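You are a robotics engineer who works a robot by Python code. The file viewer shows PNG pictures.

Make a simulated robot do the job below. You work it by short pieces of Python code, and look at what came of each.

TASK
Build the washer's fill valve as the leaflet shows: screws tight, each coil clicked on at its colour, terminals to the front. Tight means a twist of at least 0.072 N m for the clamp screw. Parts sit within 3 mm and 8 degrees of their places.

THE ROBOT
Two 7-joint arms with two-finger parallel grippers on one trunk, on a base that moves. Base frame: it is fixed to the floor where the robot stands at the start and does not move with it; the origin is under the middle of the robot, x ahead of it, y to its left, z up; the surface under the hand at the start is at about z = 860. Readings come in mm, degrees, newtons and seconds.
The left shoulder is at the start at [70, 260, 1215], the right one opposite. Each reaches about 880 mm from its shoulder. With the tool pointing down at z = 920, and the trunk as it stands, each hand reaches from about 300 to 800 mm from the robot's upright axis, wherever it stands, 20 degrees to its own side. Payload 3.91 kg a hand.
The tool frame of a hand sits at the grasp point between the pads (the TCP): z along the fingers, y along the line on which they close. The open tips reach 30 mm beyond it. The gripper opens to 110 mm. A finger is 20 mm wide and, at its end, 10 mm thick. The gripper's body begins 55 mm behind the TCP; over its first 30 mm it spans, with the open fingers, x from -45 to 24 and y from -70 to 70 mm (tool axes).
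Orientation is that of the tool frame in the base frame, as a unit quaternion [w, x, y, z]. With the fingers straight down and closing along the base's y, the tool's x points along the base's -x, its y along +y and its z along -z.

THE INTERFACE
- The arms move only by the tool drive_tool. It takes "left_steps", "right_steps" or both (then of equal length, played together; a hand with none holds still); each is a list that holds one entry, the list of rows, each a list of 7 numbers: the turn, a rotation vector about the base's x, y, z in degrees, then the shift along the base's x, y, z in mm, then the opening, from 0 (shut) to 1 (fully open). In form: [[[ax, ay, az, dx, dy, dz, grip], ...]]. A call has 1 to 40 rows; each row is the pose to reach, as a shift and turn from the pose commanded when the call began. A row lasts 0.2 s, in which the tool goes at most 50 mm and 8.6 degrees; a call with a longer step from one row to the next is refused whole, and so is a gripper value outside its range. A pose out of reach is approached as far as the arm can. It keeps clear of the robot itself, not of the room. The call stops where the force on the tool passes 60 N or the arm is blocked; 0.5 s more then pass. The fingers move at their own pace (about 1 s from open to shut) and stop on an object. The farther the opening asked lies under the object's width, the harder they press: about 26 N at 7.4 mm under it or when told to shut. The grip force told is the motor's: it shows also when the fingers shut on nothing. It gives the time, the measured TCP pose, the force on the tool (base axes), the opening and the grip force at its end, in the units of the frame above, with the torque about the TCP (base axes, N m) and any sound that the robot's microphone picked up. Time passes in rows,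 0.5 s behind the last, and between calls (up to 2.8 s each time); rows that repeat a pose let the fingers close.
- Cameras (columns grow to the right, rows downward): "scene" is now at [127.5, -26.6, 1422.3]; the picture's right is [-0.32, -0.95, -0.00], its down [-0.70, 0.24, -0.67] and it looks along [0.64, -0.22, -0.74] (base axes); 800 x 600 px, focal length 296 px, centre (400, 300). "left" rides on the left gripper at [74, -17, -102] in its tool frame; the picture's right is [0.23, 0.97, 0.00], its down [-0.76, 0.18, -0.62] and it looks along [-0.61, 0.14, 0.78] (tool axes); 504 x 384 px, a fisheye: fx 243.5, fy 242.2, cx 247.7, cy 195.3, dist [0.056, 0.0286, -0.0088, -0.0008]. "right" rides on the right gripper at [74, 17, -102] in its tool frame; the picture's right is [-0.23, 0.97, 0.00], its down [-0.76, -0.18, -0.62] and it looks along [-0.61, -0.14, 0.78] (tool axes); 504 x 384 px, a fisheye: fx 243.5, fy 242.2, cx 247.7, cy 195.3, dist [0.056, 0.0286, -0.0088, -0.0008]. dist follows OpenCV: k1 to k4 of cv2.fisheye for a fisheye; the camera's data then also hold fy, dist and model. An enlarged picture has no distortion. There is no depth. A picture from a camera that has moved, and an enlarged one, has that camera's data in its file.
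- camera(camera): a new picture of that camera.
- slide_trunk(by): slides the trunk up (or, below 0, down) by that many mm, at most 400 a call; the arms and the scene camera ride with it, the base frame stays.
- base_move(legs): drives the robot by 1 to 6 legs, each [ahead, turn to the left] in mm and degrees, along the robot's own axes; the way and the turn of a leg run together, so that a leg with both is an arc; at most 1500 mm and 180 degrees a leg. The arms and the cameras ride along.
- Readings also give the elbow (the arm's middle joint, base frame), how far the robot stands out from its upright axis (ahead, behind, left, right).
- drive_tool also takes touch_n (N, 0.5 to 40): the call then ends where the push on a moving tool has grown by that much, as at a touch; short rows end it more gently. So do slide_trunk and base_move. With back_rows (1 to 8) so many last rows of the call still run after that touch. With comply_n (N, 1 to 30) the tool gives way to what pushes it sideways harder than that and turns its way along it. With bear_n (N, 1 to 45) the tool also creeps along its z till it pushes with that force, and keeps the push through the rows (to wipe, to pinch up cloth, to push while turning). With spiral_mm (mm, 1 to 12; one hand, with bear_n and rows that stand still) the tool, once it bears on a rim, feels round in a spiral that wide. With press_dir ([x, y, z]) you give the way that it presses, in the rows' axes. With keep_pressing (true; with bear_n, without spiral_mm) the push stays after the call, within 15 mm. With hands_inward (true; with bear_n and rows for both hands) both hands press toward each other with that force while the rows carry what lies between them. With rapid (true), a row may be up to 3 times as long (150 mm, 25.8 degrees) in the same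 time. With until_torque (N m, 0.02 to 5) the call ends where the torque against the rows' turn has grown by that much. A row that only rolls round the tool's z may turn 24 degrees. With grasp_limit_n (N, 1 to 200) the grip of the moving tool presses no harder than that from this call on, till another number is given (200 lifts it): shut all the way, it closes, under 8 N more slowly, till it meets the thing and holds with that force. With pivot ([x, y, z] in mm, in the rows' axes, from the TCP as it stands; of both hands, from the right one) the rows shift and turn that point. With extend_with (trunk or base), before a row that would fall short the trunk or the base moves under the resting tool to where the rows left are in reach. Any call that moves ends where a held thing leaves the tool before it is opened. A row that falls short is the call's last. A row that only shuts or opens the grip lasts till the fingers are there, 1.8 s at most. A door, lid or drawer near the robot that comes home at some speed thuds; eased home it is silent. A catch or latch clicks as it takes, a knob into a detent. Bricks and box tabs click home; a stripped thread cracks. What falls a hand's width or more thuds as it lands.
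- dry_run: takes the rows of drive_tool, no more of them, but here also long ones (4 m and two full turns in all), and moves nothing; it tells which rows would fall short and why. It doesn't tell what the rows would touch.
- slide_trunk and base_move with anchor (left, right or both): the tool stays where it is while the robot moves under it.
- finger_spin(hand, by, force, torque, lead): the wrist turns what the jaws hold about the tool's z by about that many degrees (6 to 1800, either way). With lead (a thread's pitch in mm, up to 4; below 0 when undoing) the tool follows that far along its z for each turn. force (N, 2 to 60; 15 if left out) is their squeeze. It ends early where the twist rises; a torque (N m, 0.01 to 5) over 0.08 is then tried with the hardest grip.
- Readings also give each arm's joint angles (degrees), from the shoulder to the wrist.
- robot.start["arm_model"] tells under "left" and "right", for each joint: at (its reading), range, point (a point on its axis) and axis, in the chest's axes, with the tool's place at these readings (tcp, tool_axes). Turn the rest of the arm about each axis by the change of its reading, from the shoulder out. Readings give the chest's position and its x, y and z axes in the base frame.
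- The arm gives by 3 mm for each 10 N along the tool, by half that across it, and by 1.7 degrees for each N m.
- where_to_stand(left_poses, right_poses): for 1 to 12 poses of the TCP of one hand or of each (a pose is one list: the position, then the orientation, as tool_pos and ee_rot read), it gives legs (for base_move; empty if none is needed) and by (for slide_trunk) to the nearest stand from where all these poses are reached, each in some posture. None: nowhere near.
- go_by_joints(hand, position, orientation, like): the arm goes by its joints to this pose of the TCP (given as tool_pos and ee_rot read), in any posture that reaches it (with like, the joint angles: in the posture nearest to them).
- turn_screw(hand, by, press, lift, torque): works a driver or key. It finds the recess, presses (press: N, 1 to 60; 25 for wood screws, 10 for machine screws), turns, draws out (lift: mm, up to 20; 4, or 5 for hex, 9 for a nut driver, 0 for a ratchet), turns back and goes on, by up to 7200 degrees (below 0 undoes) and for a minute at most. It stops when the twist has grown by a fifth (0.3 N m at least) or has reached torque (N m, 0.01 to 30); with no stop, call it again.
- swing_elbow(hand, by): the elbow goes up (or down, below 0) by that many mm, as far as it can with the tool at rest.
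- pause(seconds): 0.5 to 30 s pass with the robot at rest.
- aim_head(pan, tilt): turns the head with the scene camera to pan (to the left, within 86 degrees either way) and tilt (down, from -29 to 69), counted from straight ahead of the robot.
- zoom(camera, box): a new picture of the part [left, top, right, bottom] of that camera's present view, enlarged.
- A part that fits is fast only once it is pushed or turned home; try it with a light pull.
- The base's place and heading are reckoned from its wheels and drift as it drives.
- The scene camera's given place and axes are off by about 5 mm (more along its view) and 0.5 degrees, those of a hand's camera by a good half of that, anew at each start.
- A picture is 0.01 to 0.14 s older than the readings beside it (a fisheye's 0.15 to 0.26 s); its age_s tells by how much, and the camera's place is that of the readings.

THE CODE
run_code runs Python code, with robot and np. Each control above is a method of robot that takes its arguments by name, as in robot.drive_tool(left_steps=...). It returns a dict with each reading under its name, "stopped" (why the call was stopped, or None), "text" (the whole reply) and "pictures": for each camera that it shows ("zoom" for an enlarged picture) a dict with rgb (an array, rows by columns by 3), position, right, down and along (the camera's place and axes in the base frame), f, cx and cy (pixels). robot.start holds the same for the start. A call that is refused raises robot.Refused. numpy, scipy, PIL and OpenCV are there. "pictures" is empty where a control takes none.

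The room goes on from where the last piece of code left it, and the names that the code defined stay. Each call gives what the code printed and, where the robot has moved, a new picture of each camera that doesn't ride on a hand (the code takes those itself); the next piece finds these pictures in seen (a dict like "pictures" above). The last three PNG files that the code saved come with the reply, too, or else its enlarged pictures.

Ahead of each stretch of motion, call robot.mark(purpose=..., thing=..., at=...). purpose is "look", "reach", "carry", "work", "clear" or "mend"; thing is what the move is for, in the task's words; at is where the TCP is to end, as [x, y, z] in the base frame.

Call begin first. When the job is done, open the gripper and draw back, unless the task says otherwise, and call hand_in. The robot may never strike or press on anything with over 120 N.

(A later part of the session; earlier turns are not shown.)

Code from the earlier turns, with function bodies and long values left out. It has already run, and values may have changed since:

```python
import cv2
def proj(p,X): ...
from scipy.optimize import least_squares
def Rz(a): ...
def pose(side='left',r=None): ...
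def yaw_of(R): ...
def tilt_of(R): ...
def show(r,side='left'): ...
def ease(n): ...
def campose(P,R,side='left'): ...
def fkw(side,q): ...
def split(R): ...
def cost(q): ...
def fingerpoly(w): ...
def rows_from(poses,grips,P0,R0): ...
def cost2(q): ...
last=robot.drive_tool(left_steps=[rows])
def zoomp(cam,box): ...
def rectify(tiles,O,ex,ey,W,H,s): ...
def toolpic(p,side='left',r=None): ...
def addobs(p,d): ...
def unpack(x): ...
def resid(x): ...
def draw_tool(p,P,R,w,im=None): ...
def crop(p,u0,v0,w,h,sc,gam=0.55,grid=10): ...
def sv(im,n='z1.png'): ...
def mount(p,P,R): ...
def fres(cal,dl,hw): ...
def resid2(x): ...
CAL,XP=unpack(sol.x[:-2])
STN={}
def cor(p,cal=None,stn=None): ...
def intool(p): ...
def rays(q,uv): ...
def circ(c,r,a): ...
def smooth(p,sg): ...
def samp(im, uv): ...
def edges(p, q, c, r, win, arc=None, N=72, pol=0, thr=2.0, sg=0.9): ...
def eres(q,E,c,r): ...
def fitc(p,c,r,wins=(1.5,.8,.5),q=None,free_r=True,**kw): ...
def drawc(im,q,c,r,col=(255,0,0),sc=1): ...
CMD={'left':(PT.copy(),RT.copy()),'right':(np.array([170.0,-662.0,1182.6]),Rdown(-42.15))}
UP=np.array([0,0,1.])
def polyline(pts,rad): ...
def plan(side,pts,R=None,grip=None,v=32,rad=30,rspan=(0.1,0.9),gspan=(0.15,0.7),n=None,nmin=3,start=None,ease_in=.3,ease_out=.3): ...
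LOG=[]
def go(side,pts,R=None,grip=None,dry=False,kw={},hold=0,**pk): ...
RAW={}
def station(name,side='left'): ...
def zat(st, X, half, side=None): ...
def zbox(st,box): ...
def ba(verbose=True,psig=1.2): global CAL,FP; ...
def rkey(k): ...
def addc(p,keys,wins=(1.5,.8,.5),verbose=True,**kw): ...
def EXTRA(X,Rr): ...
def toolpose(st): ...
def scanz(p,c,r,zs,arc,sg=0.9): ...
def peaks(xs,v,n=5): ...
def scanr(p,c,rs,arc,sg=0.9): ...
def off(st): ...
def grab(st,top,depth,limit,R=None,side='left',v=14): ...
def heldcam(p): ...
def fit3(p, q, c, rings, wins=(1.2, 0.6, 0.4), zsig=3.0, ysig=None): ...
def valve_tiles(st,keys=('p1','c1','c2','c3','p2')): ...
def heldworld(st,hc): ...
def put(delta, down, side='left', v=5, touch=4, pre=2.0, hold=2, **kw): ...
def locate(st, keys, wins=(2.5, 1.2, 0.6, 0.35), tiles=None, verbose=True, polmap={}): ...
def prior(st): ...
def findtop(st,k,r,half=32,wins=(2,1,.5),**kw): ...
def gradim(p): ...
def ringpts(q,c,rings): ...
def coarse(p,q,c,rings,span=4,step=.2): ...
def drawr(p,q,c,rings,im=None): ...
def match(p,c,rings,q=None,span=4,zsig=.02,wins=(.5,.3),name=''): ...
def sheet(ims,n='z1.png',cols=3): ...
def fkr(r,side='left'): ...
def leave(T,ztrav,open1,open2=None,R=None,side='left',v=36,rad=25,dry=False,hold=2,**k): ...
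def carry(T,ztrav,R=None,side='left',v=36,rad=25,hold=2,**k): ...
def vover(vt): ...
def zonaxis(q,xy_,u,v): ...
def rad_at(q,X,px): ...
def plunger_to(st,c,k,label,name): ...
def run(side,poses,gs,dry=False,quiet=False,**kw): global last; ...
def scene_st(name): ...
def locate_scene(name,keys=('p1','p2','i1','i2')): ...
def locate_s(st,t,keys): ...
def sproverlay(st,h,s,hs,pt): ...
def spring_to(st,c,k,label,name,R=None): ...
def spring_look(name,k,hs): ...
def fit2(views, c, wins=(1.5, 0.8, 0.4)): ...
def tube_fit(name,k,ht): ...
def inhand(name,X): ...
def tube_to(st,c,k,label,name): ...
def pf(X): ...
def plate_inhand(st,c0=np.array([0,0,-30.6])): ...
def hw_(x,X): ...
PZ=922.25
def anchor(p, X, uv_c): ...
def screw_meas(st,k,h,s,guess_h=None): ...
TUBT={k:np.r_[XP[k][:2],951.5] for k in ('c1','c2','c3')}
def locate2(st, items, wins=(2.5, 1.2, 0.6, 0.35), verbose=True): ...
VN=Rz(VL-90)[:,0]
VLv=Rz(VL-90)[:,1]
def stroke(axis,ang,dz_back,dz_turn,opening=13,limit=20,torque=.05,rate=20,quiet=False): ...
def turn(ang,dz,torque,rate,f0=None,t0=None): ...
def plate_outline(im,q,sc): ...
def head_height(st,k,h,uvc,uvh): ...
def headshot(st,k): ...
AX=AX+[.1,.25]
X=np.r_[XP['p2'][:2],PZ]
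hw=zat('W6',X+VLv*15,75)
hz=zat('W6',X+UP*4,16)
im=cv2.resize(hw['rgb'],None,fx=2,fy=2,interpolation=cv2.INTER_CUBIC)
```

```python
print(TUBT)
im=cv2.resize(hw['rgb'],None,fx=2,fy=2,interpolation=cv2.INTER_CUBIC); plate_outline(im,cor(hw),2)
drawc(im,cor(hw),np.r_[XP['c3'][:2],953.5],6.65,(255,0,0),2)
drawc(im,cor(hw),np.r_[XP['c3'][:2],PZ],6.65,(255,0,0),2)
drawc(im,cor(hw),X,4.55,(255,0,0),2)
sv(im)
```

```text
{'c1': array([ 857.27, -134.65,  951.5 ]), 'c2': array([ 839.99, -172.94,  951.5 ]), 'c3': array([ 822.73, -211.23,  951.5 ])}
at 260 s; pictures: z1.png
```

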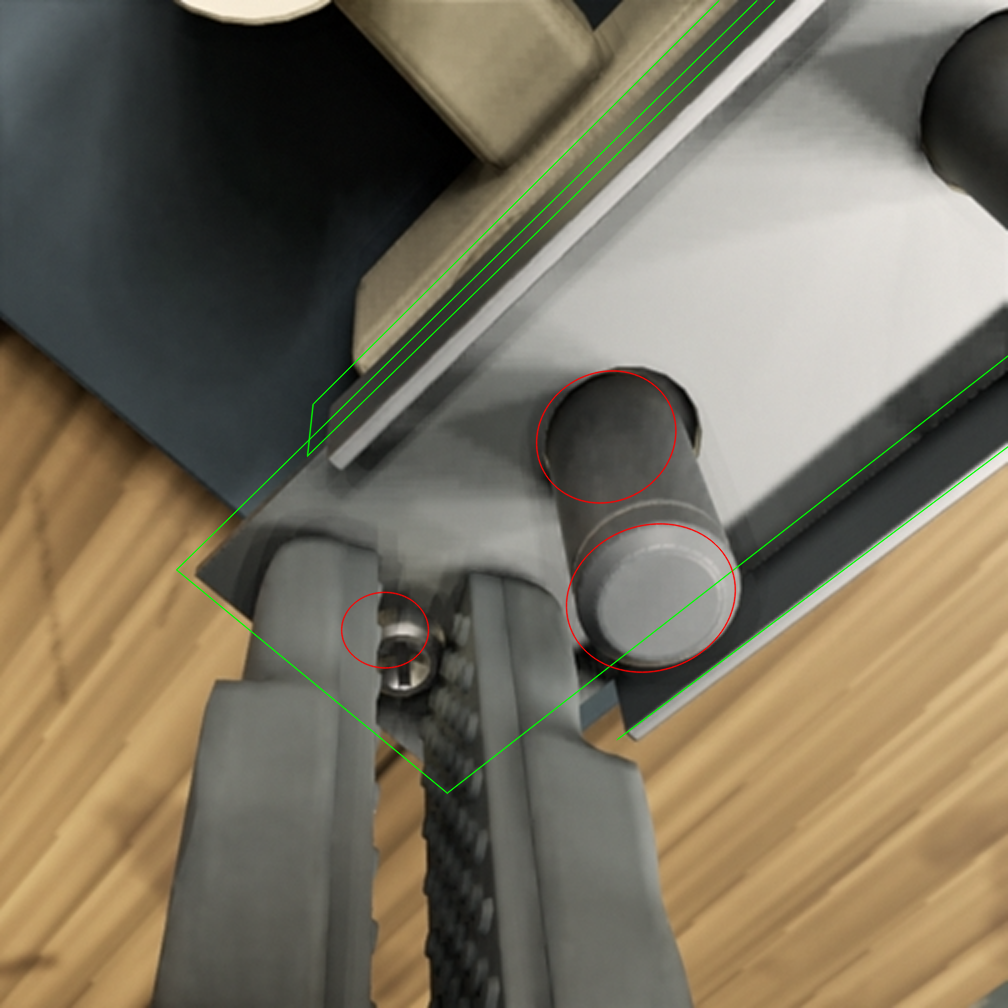

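```python
c=np.r_[XP['c2'][:2],PZ]
W=lambda a,b,z:c+a*VN+b*VLv+z*UP
def lined(q,A,B,uv):
    a,b=proj(q,[A,B]); d=(b-a)/np.linalg.norm(b-a); return d[0]*(uv[1]-a[1])-d[1]*(uv[0]-a[0])
st='W6'; prior(st); x0=STN[st].copy()
def f(x):
    q=cor(hw,stn={st:x}); q2=cor(hz,stn={st:x}); xx=x
    r=list((proj(q,[W(-20,-82,0),W(-21.7,-60,10),W(21.7,-60,10)])-np.array([(196,577),(329,457),(636,740)])/2).ravel())
    r+=[lined(q,W(-21.7,-60,10),W(-21.7,60,10),np.array([808,0])/2),lined(q,W(21.7,-60,10),W(21.7,60,10),np.array([1008,462])/2)]
    r+=[lined(q2,W(-20,-82,0),W(20,-82,0),np.array([300,400]))/2.3,lined(q2,W(-20,-82,0),W(20,-82,0),np.array([9,159]))/2.3]
    return np.r_[np.array(r)/.7,(x-x0)/np.array([3,3,1.5,.4,.4,.8])]
s_=least_squares(f,x0); STN[st]=s_.x; print(s_.fun.round(1))
Z=zonaxis(cor(hz),X,274,275.5); P,R=toolpose(st); print('head',Z-X,'TCP',P-X,yaw_of(R))
im=cv2.resize(hw['rgb'],None,fx=2,fy=2,interpolation=cv2.INTER_CUBIC); plate_outline(im,cor(hw),2)
drawc(im,cor(hw),np.r_[XP['c3'][:2],PZ],7.3,(255,0,0),2)
im2=cv2.resize(hz['rgb'],None,fx=2,fy=2,interpolation=cv2.INTER_CUBIC)
drawc(im2,cor(hz),X,4.55,(255,0,0),2); drawc(im2,cor(hz),X+UP*4.4,3.62,(0,255,0),2)
sheet([im[100:,:950],im2[100:,:950]])
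```

```text
[-0.3 -2.   0.8  2.1 -0.2  1.2  1.1 -0.2  0.4  0.3 -1.1  0.1 -0.2  0.6  1.1  0.4]
head [-0.17 -0.07  6.19] TCP [-0.29 -0.75 30.92] -82.20872311558043
at 260 s; pictures: z1.png
```

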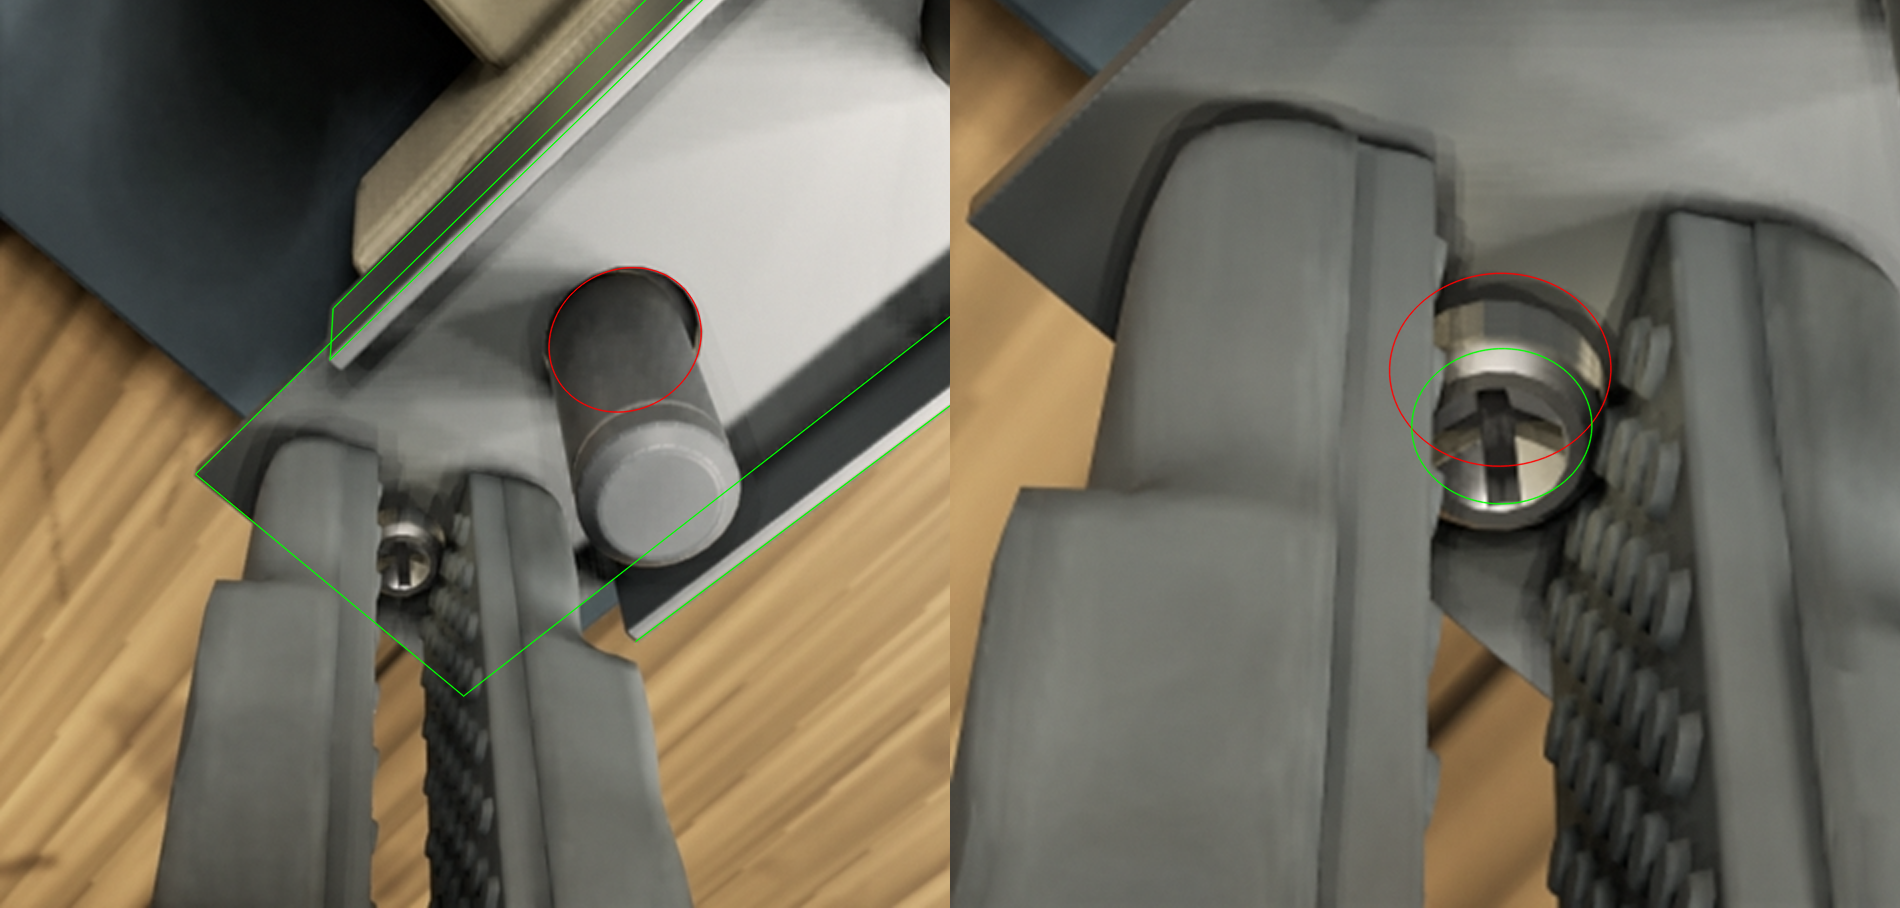

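```python
def stroke2(axis,back,ang,dz_back,dz_turn,opening=12,limit=20,torque=.06,rate=20):
    P0,R0=CMD['left']; Pa=np.r_[axis[:2],P0[2]-dz_back]
    n=max(3,int(np.ceil(back/.75/22))); s_=ease(n)
    poses=[(P0,R0)]+[(P0+(Pa-P0)*min(1,(i+1)/2),Rz(back*si)@R0) for i,si in enumerate(s_)]; poses+=[poses[-1]]*2
    run('left',poses,[opening]*(n+2)+[0],grasp_limit_n=limit,quiet=True)
    assert last['stopped'] is None and 7<last['left_opening']<10,last['text']
    print('gripped at',pose()[0],last['left_opening'])
    return turn(ang,dz_turn,torque,rate,last['left_force'],last['left_ft_torque'])
robot.mark(purpose='work',thing='first clamp screw: turn it in',at=[812.5,-238.7,954])
stroke2(AX,48,270,-1.3,0.55)
h=headshot('W7','p2')
```

```text
gripped at [ 811.7 -237.7  956.7] 7.7
at grip F [-0.1, 0.0, 0.5] T [0.0, 0.0, -0.01]
t 265.4 stopped None | P [ 811.6 -237.8  956.3] nl [845.4  22.4 956.3] yaw 55.8 tilt [0.05 0.16] | F [-0.5, -0.1, 2.9] T [0.07, -0.03, 0.01] open 7.5 gf 21.0
   q [102.6, 18.5, -132.4, 51.2, -66.0, 32.5, -136.7] elbow [ 633.  144. 1274.] chest z 1214.6
   >> left joints allow a turn about the tool's z of: [40.0, -320.0]
at 265 s; pictures: scene, z1.png
```

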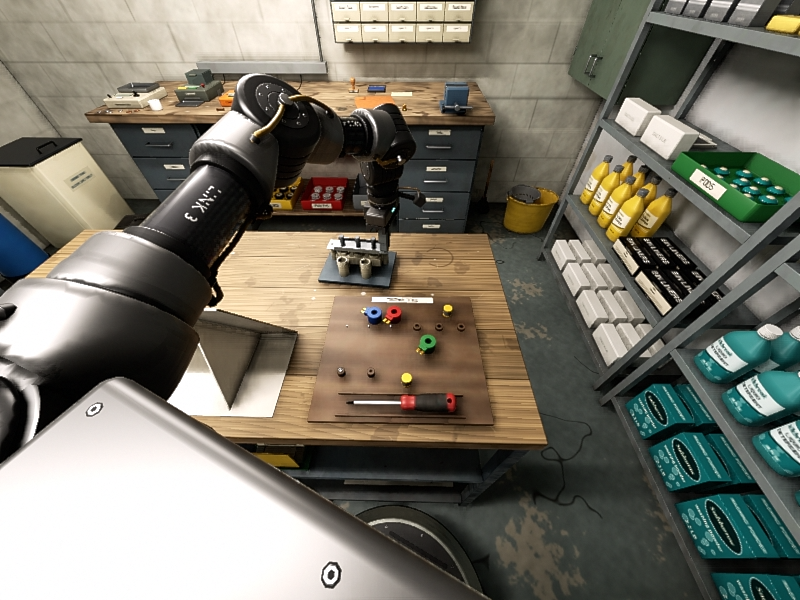

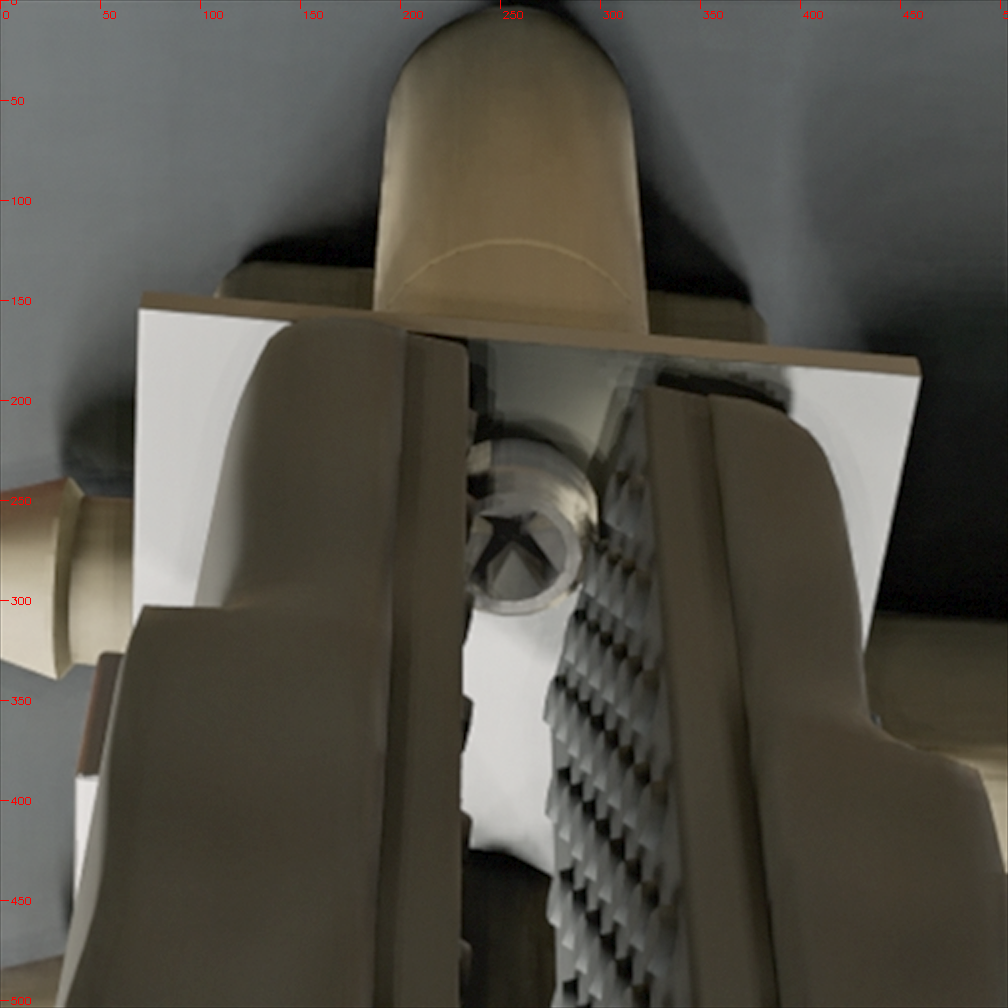

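```python
print(head_height('W7','p2',h,[(70,154.5),(460.5,188)],(258,278.5)))
print(CMD['left'][0]); print(last['text'][:330])
for l in LOG[-16:]:
    print(l['time'],l['left_tool_pos'],l['left_force'],l['left_ft_torque'],l['left_opening'],l['stopped'] is not None)
```

```text
res [-0.3  0.5  0.3 -0.5] head top over plate [-0.08  0.03  4.5 ] TCP-hole [-0.56 -0.58 32.89] off [-2.72 -0.46  1.08] yaw 57.3
4.498748452948007
[ 812.55 -238.7   954.06]
time: 265.4
left_tool_pos: [811.6, -237.8, 956.3]
left_ee_rot: [0.001, -0.468, 0.883, 0.001]
left_force: [-0.5, -0.1, 2.9]
left_ft_torque: [0.07, -0.03, 0.01]
left_opening: 7.5
left_grip_force: 21.0
left_joint angles: [102.6, 18.5, -132.4, 51.2, -66.0, 32.5, -136.7]
left_elbow: [646.3, -56.5, 1273.5]
right_tool_pos: [168.9, -662
208.3 [810.9, -237.5, 967.3] [0.8, 0.4, 0.3] [0.0, 0.04, -0.05] 8.1 False
210.7 [811.1, -237.6, 957.2] [0.2, 2.0, 0.3] [0.02, 0.03, 0.02] 8.1 True
214.1 [811.9, -237.6, 955.1] [-1.5, 0.9, 2.0] [-0.02, 0.03, -0.02] 8.1 False
219.2 [812.0, -238.4, 955.4] [-0.2, 1.6, -0.1] [0.03, -0.03, -0.05] 8.3 False
223.1 [812.4, -237.9, 954.8] [-0.2, 2.8, -0.6] [0.08, 0.03, 0.01] 8.2 False
228.6 [813.5, -237.8, 955.1] [0.6, -0.4, 0.7] [0.0, 0.01, -0.01] 8.1 False
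232.5 [812.5, -237.8, 953.8] [0.9, 2.0, 1.1] [0.1, -0.03, 0.0] 8.1 False
238.2 [812.7, -238.9, 954.9] [-0.4, 0.5, 0.5] [0.06, 0.02, 0.0] 8.1 False
242.2 [812.0, -237.6, 954.7] [0.8, 2.4, 0.6] [0.1, -0.02, 0.04] 8.1 False
247.6 [811.8, -238.9, 954.1] [0.3, 0.1, 0.1] [-0.03, -0.01, -0.02] 8.1 False
251.5 [812.3, -238.1, 954.2] [-0.3, 0.7, -0.2] [0.02, 0.03, 0.01] 8.2 False
256.5 [810.9, -238.5, 953.4] [-0.8, 1.2, 1.2] [0.0, 0.04, 0.02] 8.2 False
257.9 [810.9, -238.5, 953.4] [-0.7, 0.7, -0.2] [-0.01, 0.01, -0.02] 8.3 True
259.5 [810.9, -238.4, 953.4] [-0.3, 0.0, 0.1] [0.01, 0.04, 0.0] 8.2 True
261.5 [811.7, -237.7, 956.7] [-0.1, 0.0, 0.5] [0.0, 0.0, -0.01] 7.7 False
265.4 [811.6, -237.8, 956.3] [-0.5, -0.1, 2.9] [0.07, -0.03, 0.01] 7.5 False
at 265 s; pictures: none, as the robot has not moved
```

```python
stroke2(AX,270,270,1.6,0.55,opening=12,torque=.06,rate=16)
h=headshot('W8','p2')
```

```text
gripped at [ 812.1 -238.4  952.3] 8.1
stopped after 52.6 deg
at grip F [0.2, 0.1, -0.2] T [0.03, 0.01, -0.03]
t 272.5 stopped stopped in row 7 (left hand): the torque grew by the amount asked; the commanded pose is now the measured one | P [ 812.3 -238.2  952.2] nl [846.2  22.3 952.2] yaw -86.9 tilt [-0.08 -0.08] | F [0.0, -0.3, -0.4] T [-0.01, 0.0, 0.0] open 8.0 gf 18.5
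   q [102.0, 18.6, -131.8, 50.8, -66.2, 32.3, 80.1] elbow [ 635.  141. 1271.] chest z 1215.2
   >> left joints allow a turn about the tool's z of: [260.0, -100.0] / stopped in row 7 (left hand): the torque grew by the amount asked; the commanded pose is now the measured one
at 272 s; pictures: scene, z1.png
```

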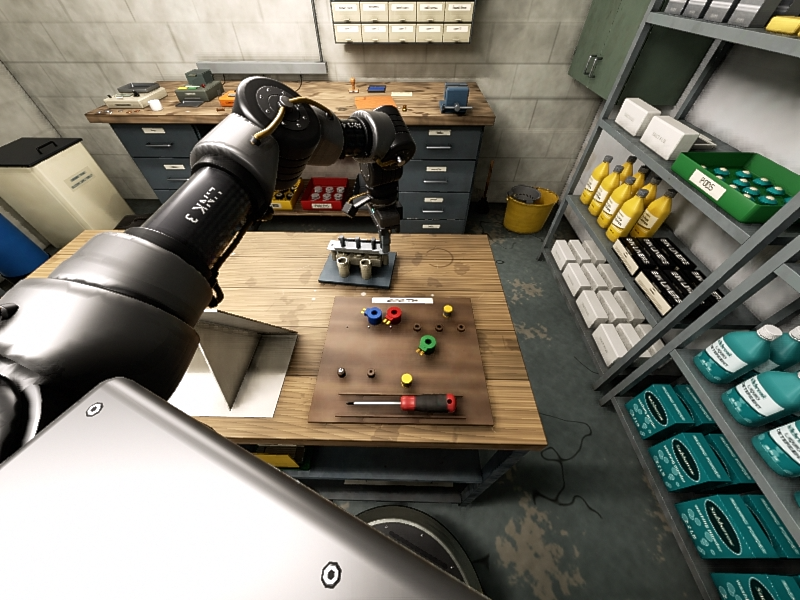

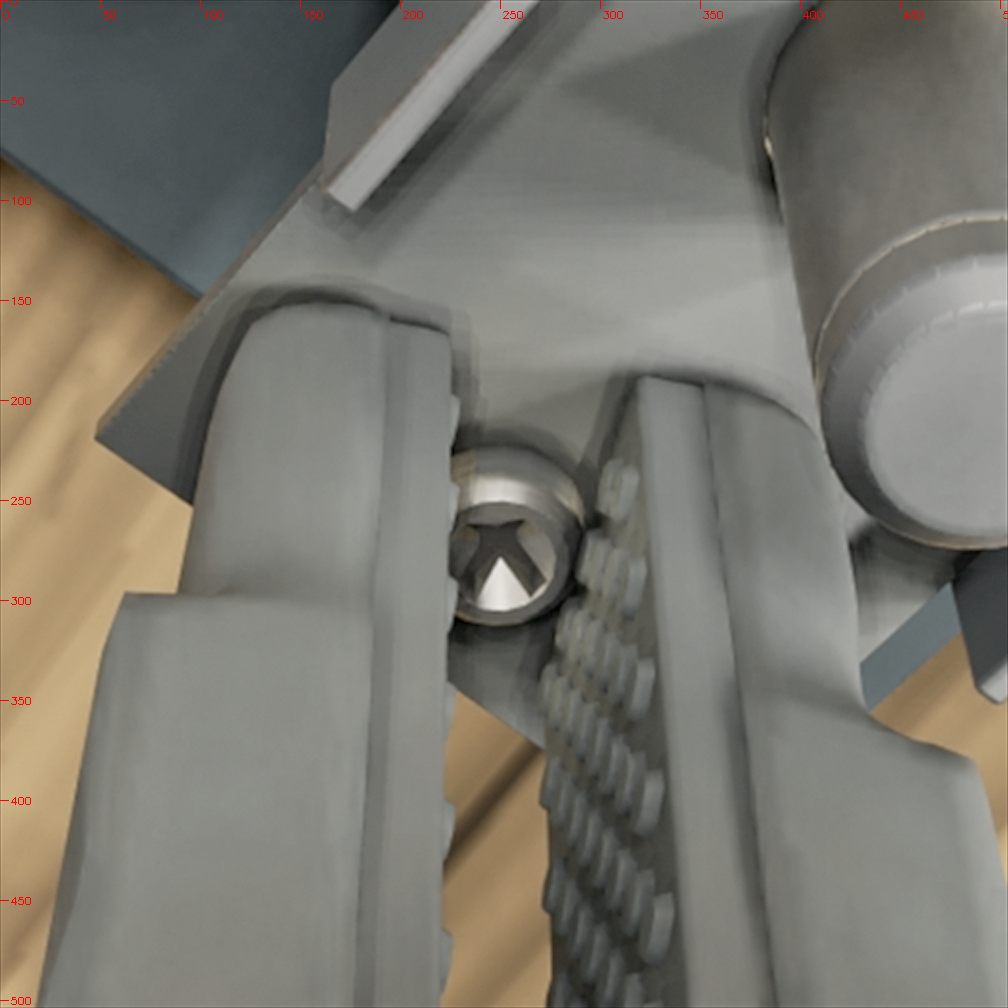

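```python
hw8=zat('W8',X+VLv*15,75); hz8=zat('W8',X+UP*4,16)
sheet([crop(hw8,0,0,504,504,2,gam=.7,grid=50)[:,20:],crop(hz8,0,0,504,504,2,gam=.7,grid=50)[:,:980]])
```

```text
at 272 s; pictures: z1.png
```

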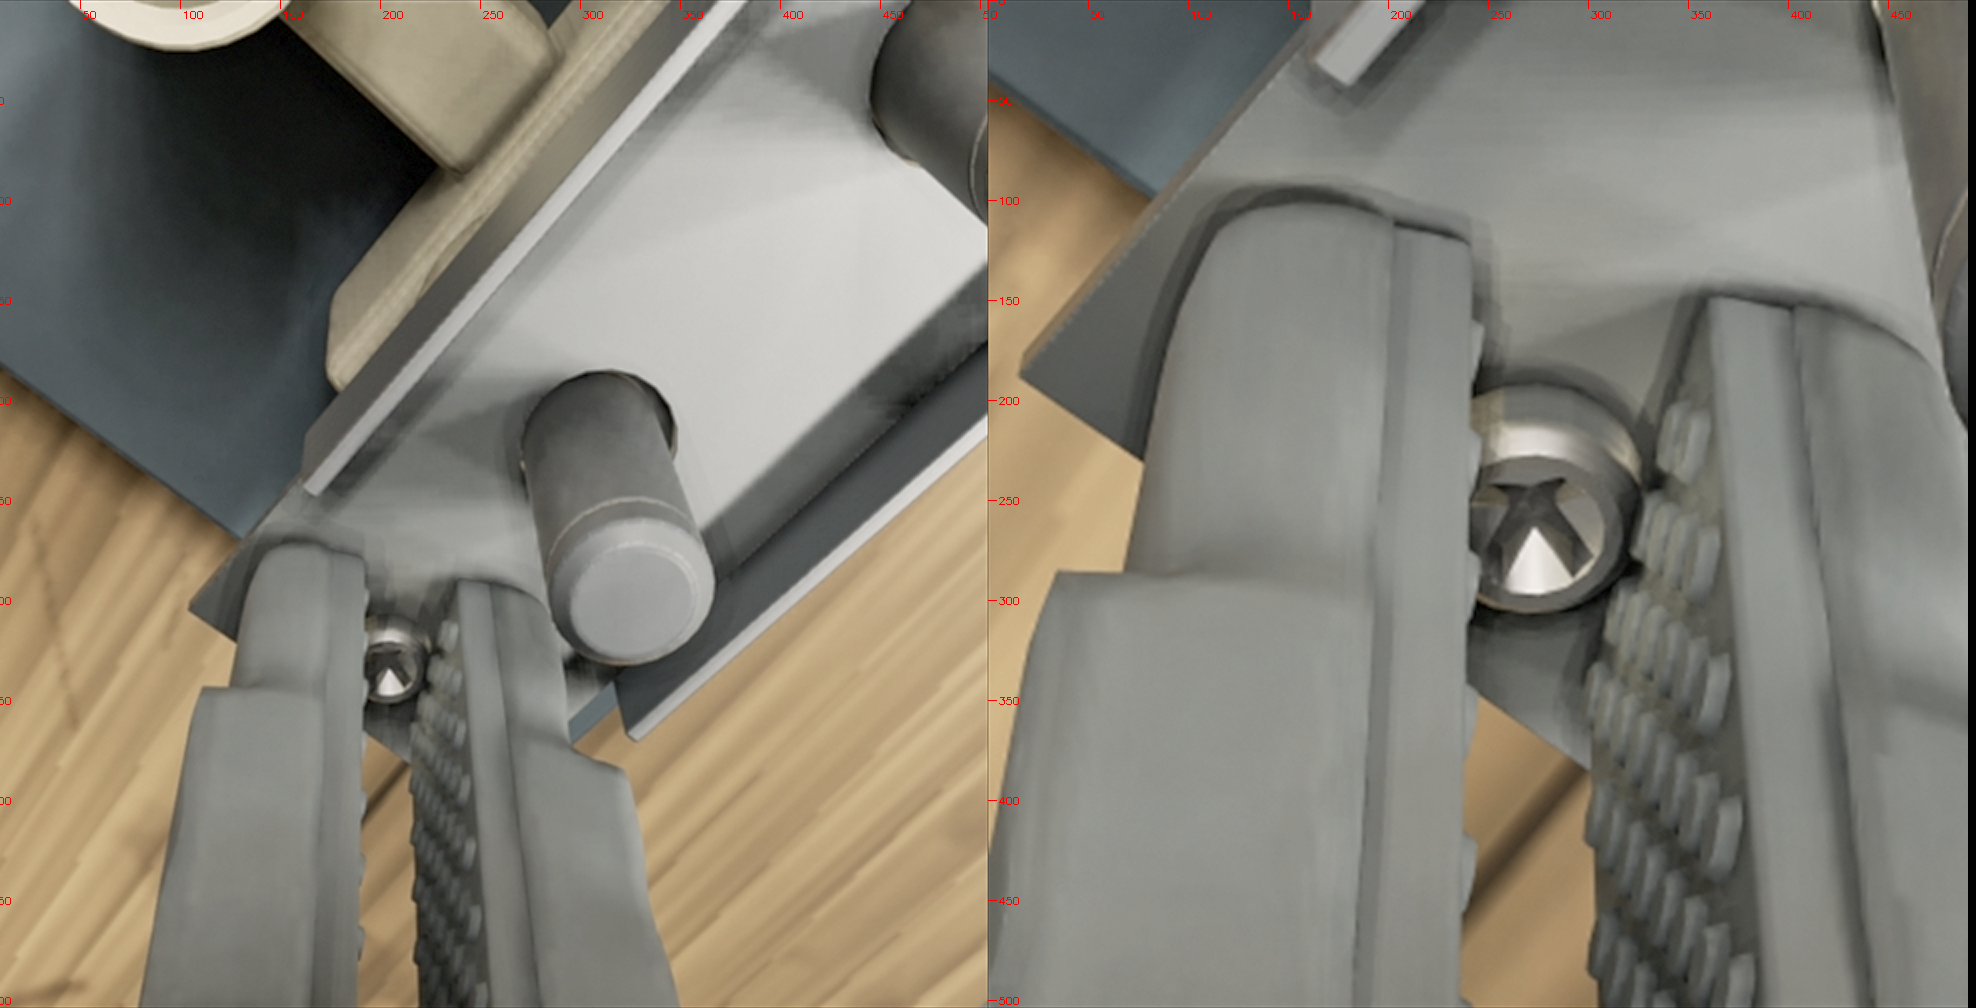

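```python
def solve_p2(st,hw,hz,c0,fb,ff,lb,lf,e0,e1,hc):
    prior(st); x0=STN[st].copy()
    def f(x):
        q=cor(hw,stn={st:x}); q2=cor(hz,stn={st:x})
        r=list((proj(q,[W(-20,-82,0),W(-21.7,-60,10),W(21.7,-60,10)])-np.array([c0,fb,ff])/2).ravel())
        r+=[lined(q,W(-21.7,-60,10),W(-21.7,60,10),np.array(lb)/2),lined(q,W(21.7,-60,10),W(21.7,60,10),np.array(lf)/2)]
        r+=[lined(q2,W(-20,-82,0),W(20,-82,0),np.array(e0))/2.3,lined(q2,W(-20,-82,0),W(20,-82,0),np.array(e1))/2.3]
        return np.r_[np.array(r)/.7,(x-x0)/np.array([3,3,1.5,.4,.4,.8])]
    s_=least_squares(f,x0); STN[st]=s_.x; print(s_.fun.round(1))
    Z=zonaxis(cor(hz),X,*hc); P,R=toolpose(st); print('head',Z-X,'TCP',P-X,yaw_of(R),'inhand',inhand(st,Z))
solve_p2('W8',hw8,hz8,(208,608),(323,488),(656,741),(738,0),(1008,424),(301,385),(16.5,187),(273.5,267))
solve_p2('W6',hw,hz,(196,577),(329,457),(636,740),(808,0),(1008,462),(300,400),(9,159),(274,275.5))
print(CMD['left'][0])
```

```text
[-0.   0.8 -0.6 -0.4 -0.5 -1.   0.  -1.2  0.8 -0.4 -0.9  0.2 -1.2  1.2 -0.   1.1]
head [-0.89 -0.27  4.01] TCP [-1.46  0.52 31.4 ] -87.57627452581447 inhand [  1.07   0.38 -27.39]
[-0.3 -2.   0.8  2.1 -0.2  1.2  1.1 -0.2  0.4  0.3 -1.1  0.1 -0.2  0.6  1.1  0.4]
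head [-0.17 -0.07  6.19] TCP [-0.29 -0.75 30.92] -82.20872311558043 inhand [ -0.49   0.04 -24.74]
[ 812.55 -238.7   952.35]
at 272 s; pictures: none, as the robot has not moved
```

```python
print([k for k in RAW][-14:])
ims=[]
for k in ['W2','W3','W4','W7']:
    if k in RAW:
        r=RAW[k]['rgb']; u,v=proj(cor(RAW[k]),X)[0]; print(k,u,v,yaw_of(RAW[k]['tool'][1]))
u0,v0=int(u)-22,int(v)-50
for k in ['W1','W2','W3','W4','W7']:
    if k in RAW: ims.append(crop(RAW[k],u0,v0,u0+46,v0+72,8,gam=.6,grid=10))
sheet(ims)
```

```text
['V31', 'V31s', 'V32', 'V32s', 'W1', 'W1s', 'W2', 'W2s', 'W3', 'W4', 'W5', 'W6', 'W7', 'W8']
W2 247.7882894000387 160.53508116752096 55.94888737565752
W3 248.01006945637573 161.49932565076054 55.43695604718634
W4 248.57165831799054 162.24039537878247 55.79455537296983
W7 249.034708119194 161.66140069653227 55.8481281691353
at 272 s; pictures: none, as the robot has not moved
```

```python
ims=[crop(RAW[k],u0,v0,46,72,10,gam=.6,grid=10) for k in ['W2','W3','W4','W7']]
sheet(ims,cols=4)
```

```text
at 272 s; pictures: z1.png
```

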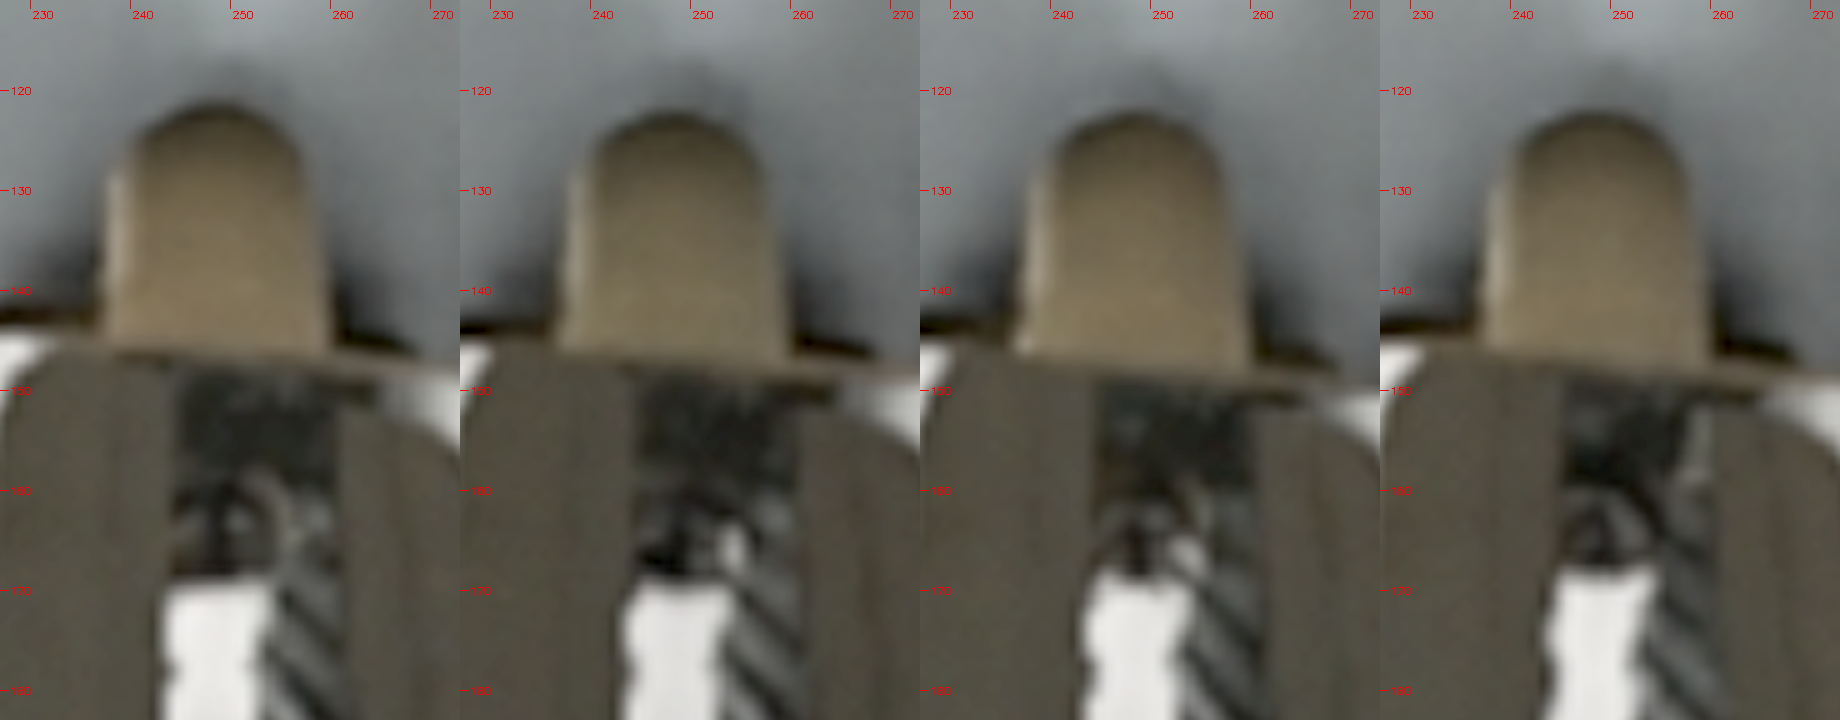

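```python
robot.mark(purpose='work',thing='first clamp screw: tighten it',at=[812.5,-238.7,953.3])
def regrip(axis,back,dz,opening=12,limit=200):
    P0,R0=CMD['left']; Pa=np.r_[axis[:2],P0[2]-dz]
    n=max(3,int(np.ceil(back/.75/22))); s_=ease(n)
    poses=[(P0,R0)]+[(P0+(Pa-P0)*min(1,(i+1)/2),Rz(back*si)@R0) for i,si in enumerate(s_)]; poses+=[poses[-1]]*2
    run('left',poses,[opening]*(n+2)+[0],grasp_limit_n=limit,quiet=True); show(last)
regrip(AX,52,-0.9)
station('W9'); prior('W9'); h9=zat('W9',X+UP*4,16)
ok=7.4<last['left_opening']<9
if ok:
    turn(90,0,0.125,5)
    station('W10'); prior('W10'); h10=zat('W10',X+UP*4,16)
    sheet([crop(h9,0,0,480,504,2,gam=.7,grid=50),crop(h10,0,0,480,504,2,gam=.7,grid=50)])
else: sv(crop(h9,0,0,480,504,2,gam=.7,grid=50))
```

```text
t 274.4 stopped None | P [ 811.3 -237.6  953.4] nl [845.1  22.5 953.4] yaw -34.7 tilt [ 0.08 -0.14] | F [-0.2, -0.8, -0.3] T [0.02, -0.02, 0.02] open 7.5 gf 25.8
   q [98.9, 19.2, -121.5, 45.7, -74.8, 25.8, 124.9] elbow [ 633.  144. 1255.] chest z 1213.4
   >> left joints allow a turn about the tool's z of: [310.0, -50.0]
at grip F None T None
t 279.6 stopped None | P [ 811.5 -237.6  953.4] nl [845.3  22.6 953.4] yaw -125.1 tilt [-0.    0.26] | F [0.2, -0.2, 0.1] T [-0.03, 0.06, 0.01] open 7.5 gf 25.6
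   q [101.6, 18.5, -130.4, 49.8, -67.7, 31.6, 40.6] elbow [ 636.  144. 1270.] chest z 1214.2
   >> left joints allow a turn about the tool's z of: [220.0, -140.0]
at 280 s; pictures: scene, z1.png
```

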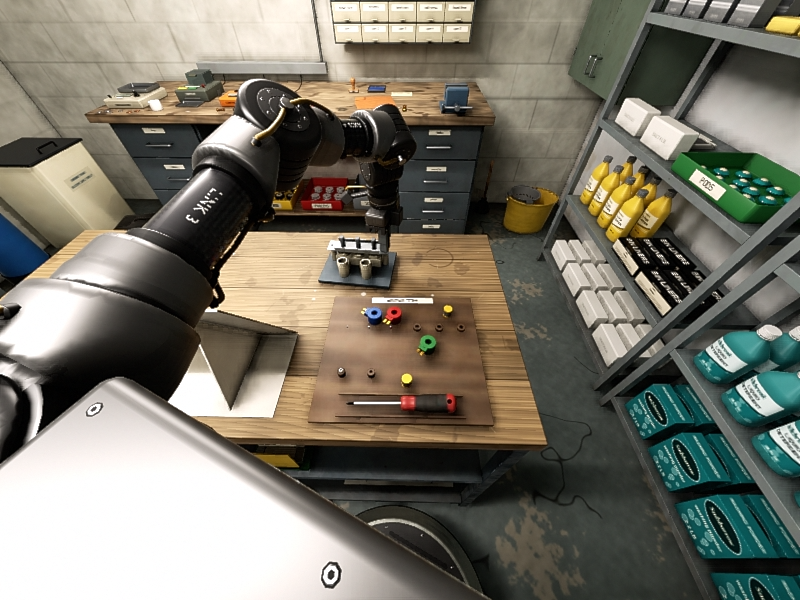

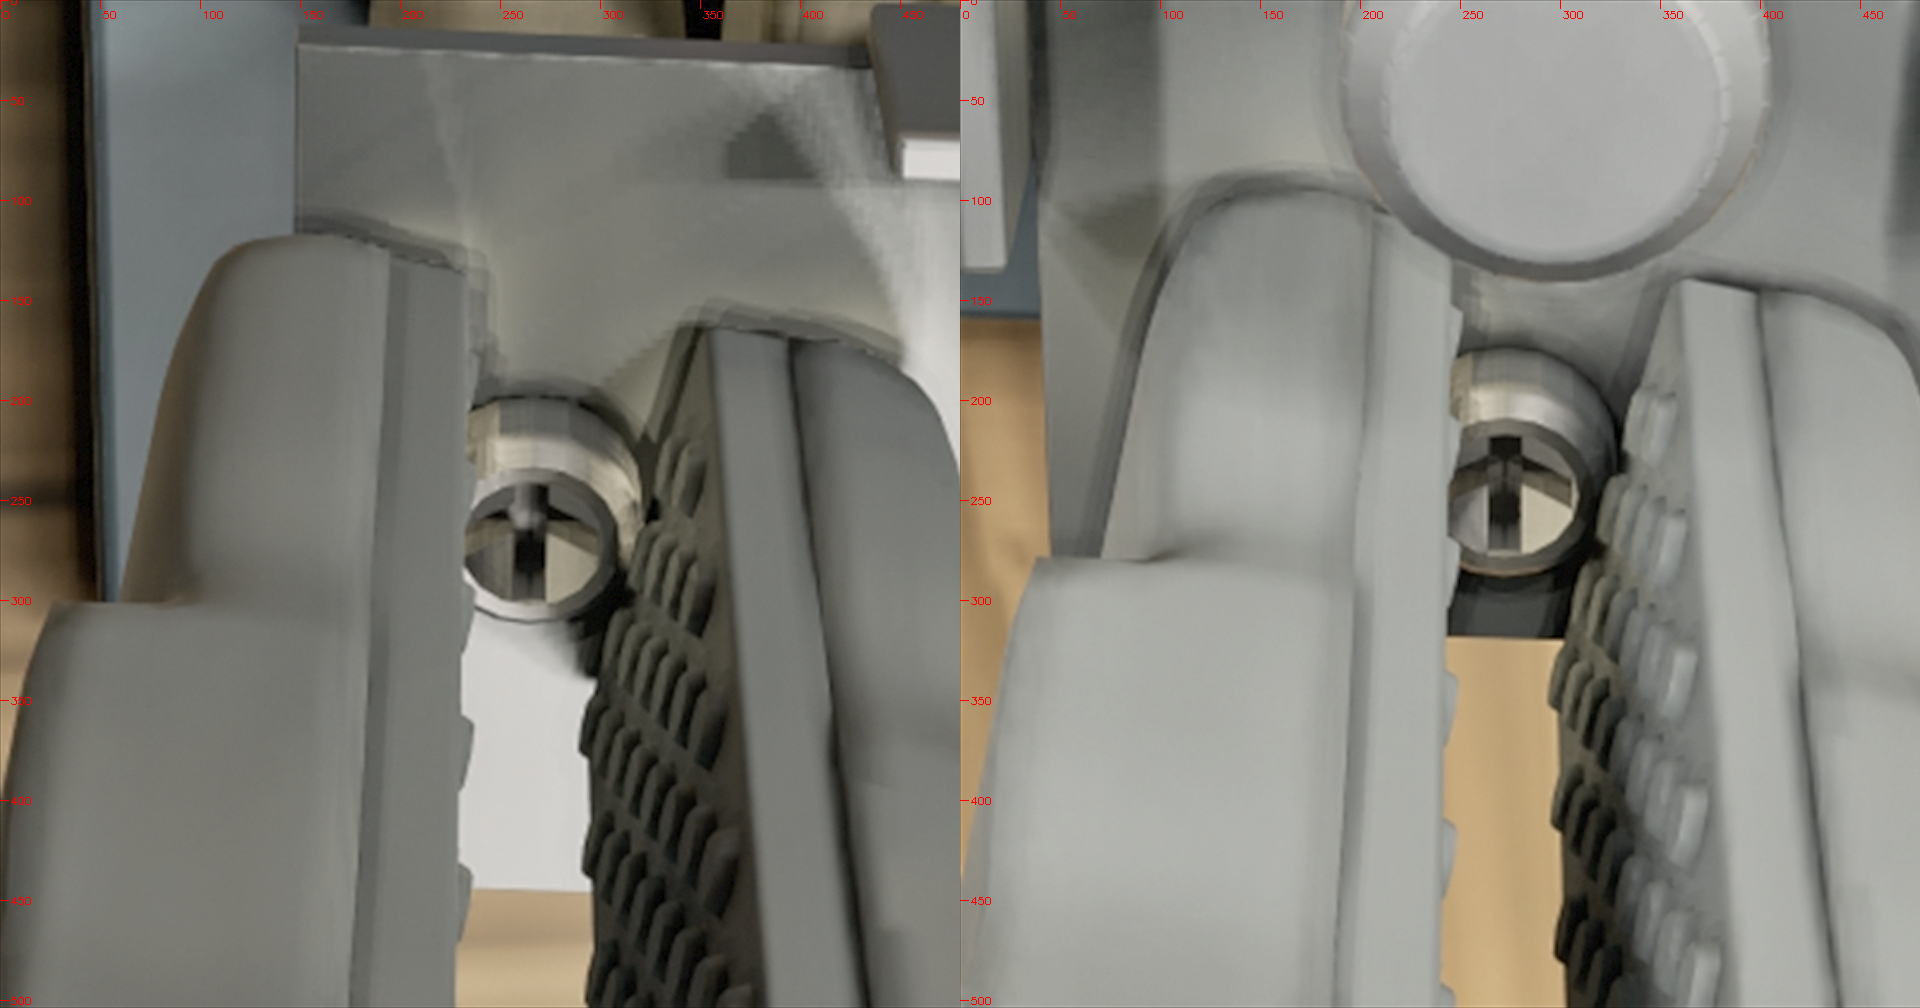

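```python
turn(135,0.2,0.10,7)
station('W11'); prior('W11'); h11=zat('W11',X+UP*4,16)
sheet([crop(h10,0,0,480,504,2,gam=.7,grid=50),crop(h11,0,0,480,504,2,gam=.7,grid=50)])
```

```text
at grip F None T None
t 285.0 stopped None | P [ 811.5 -237.8  953.1] nl [845.3  22.4 953.1] yaw 100.1 tilt [-0.16 -0.01] | F [-0.2, -1.4, -0.3] T [-0.05, -0.01, 0.02] open 7.4 gf 25.8
   q [101.7, 18.8, -130.1, 49.9, -67.7, 31.6, -94.2] elbow [ 636.  142. 1268.] chest z 1212.9
   >> left joints allow a turn about the tool's z of: [90.0, -280.0]
at 285 s; pictures: scene, z1.png
```

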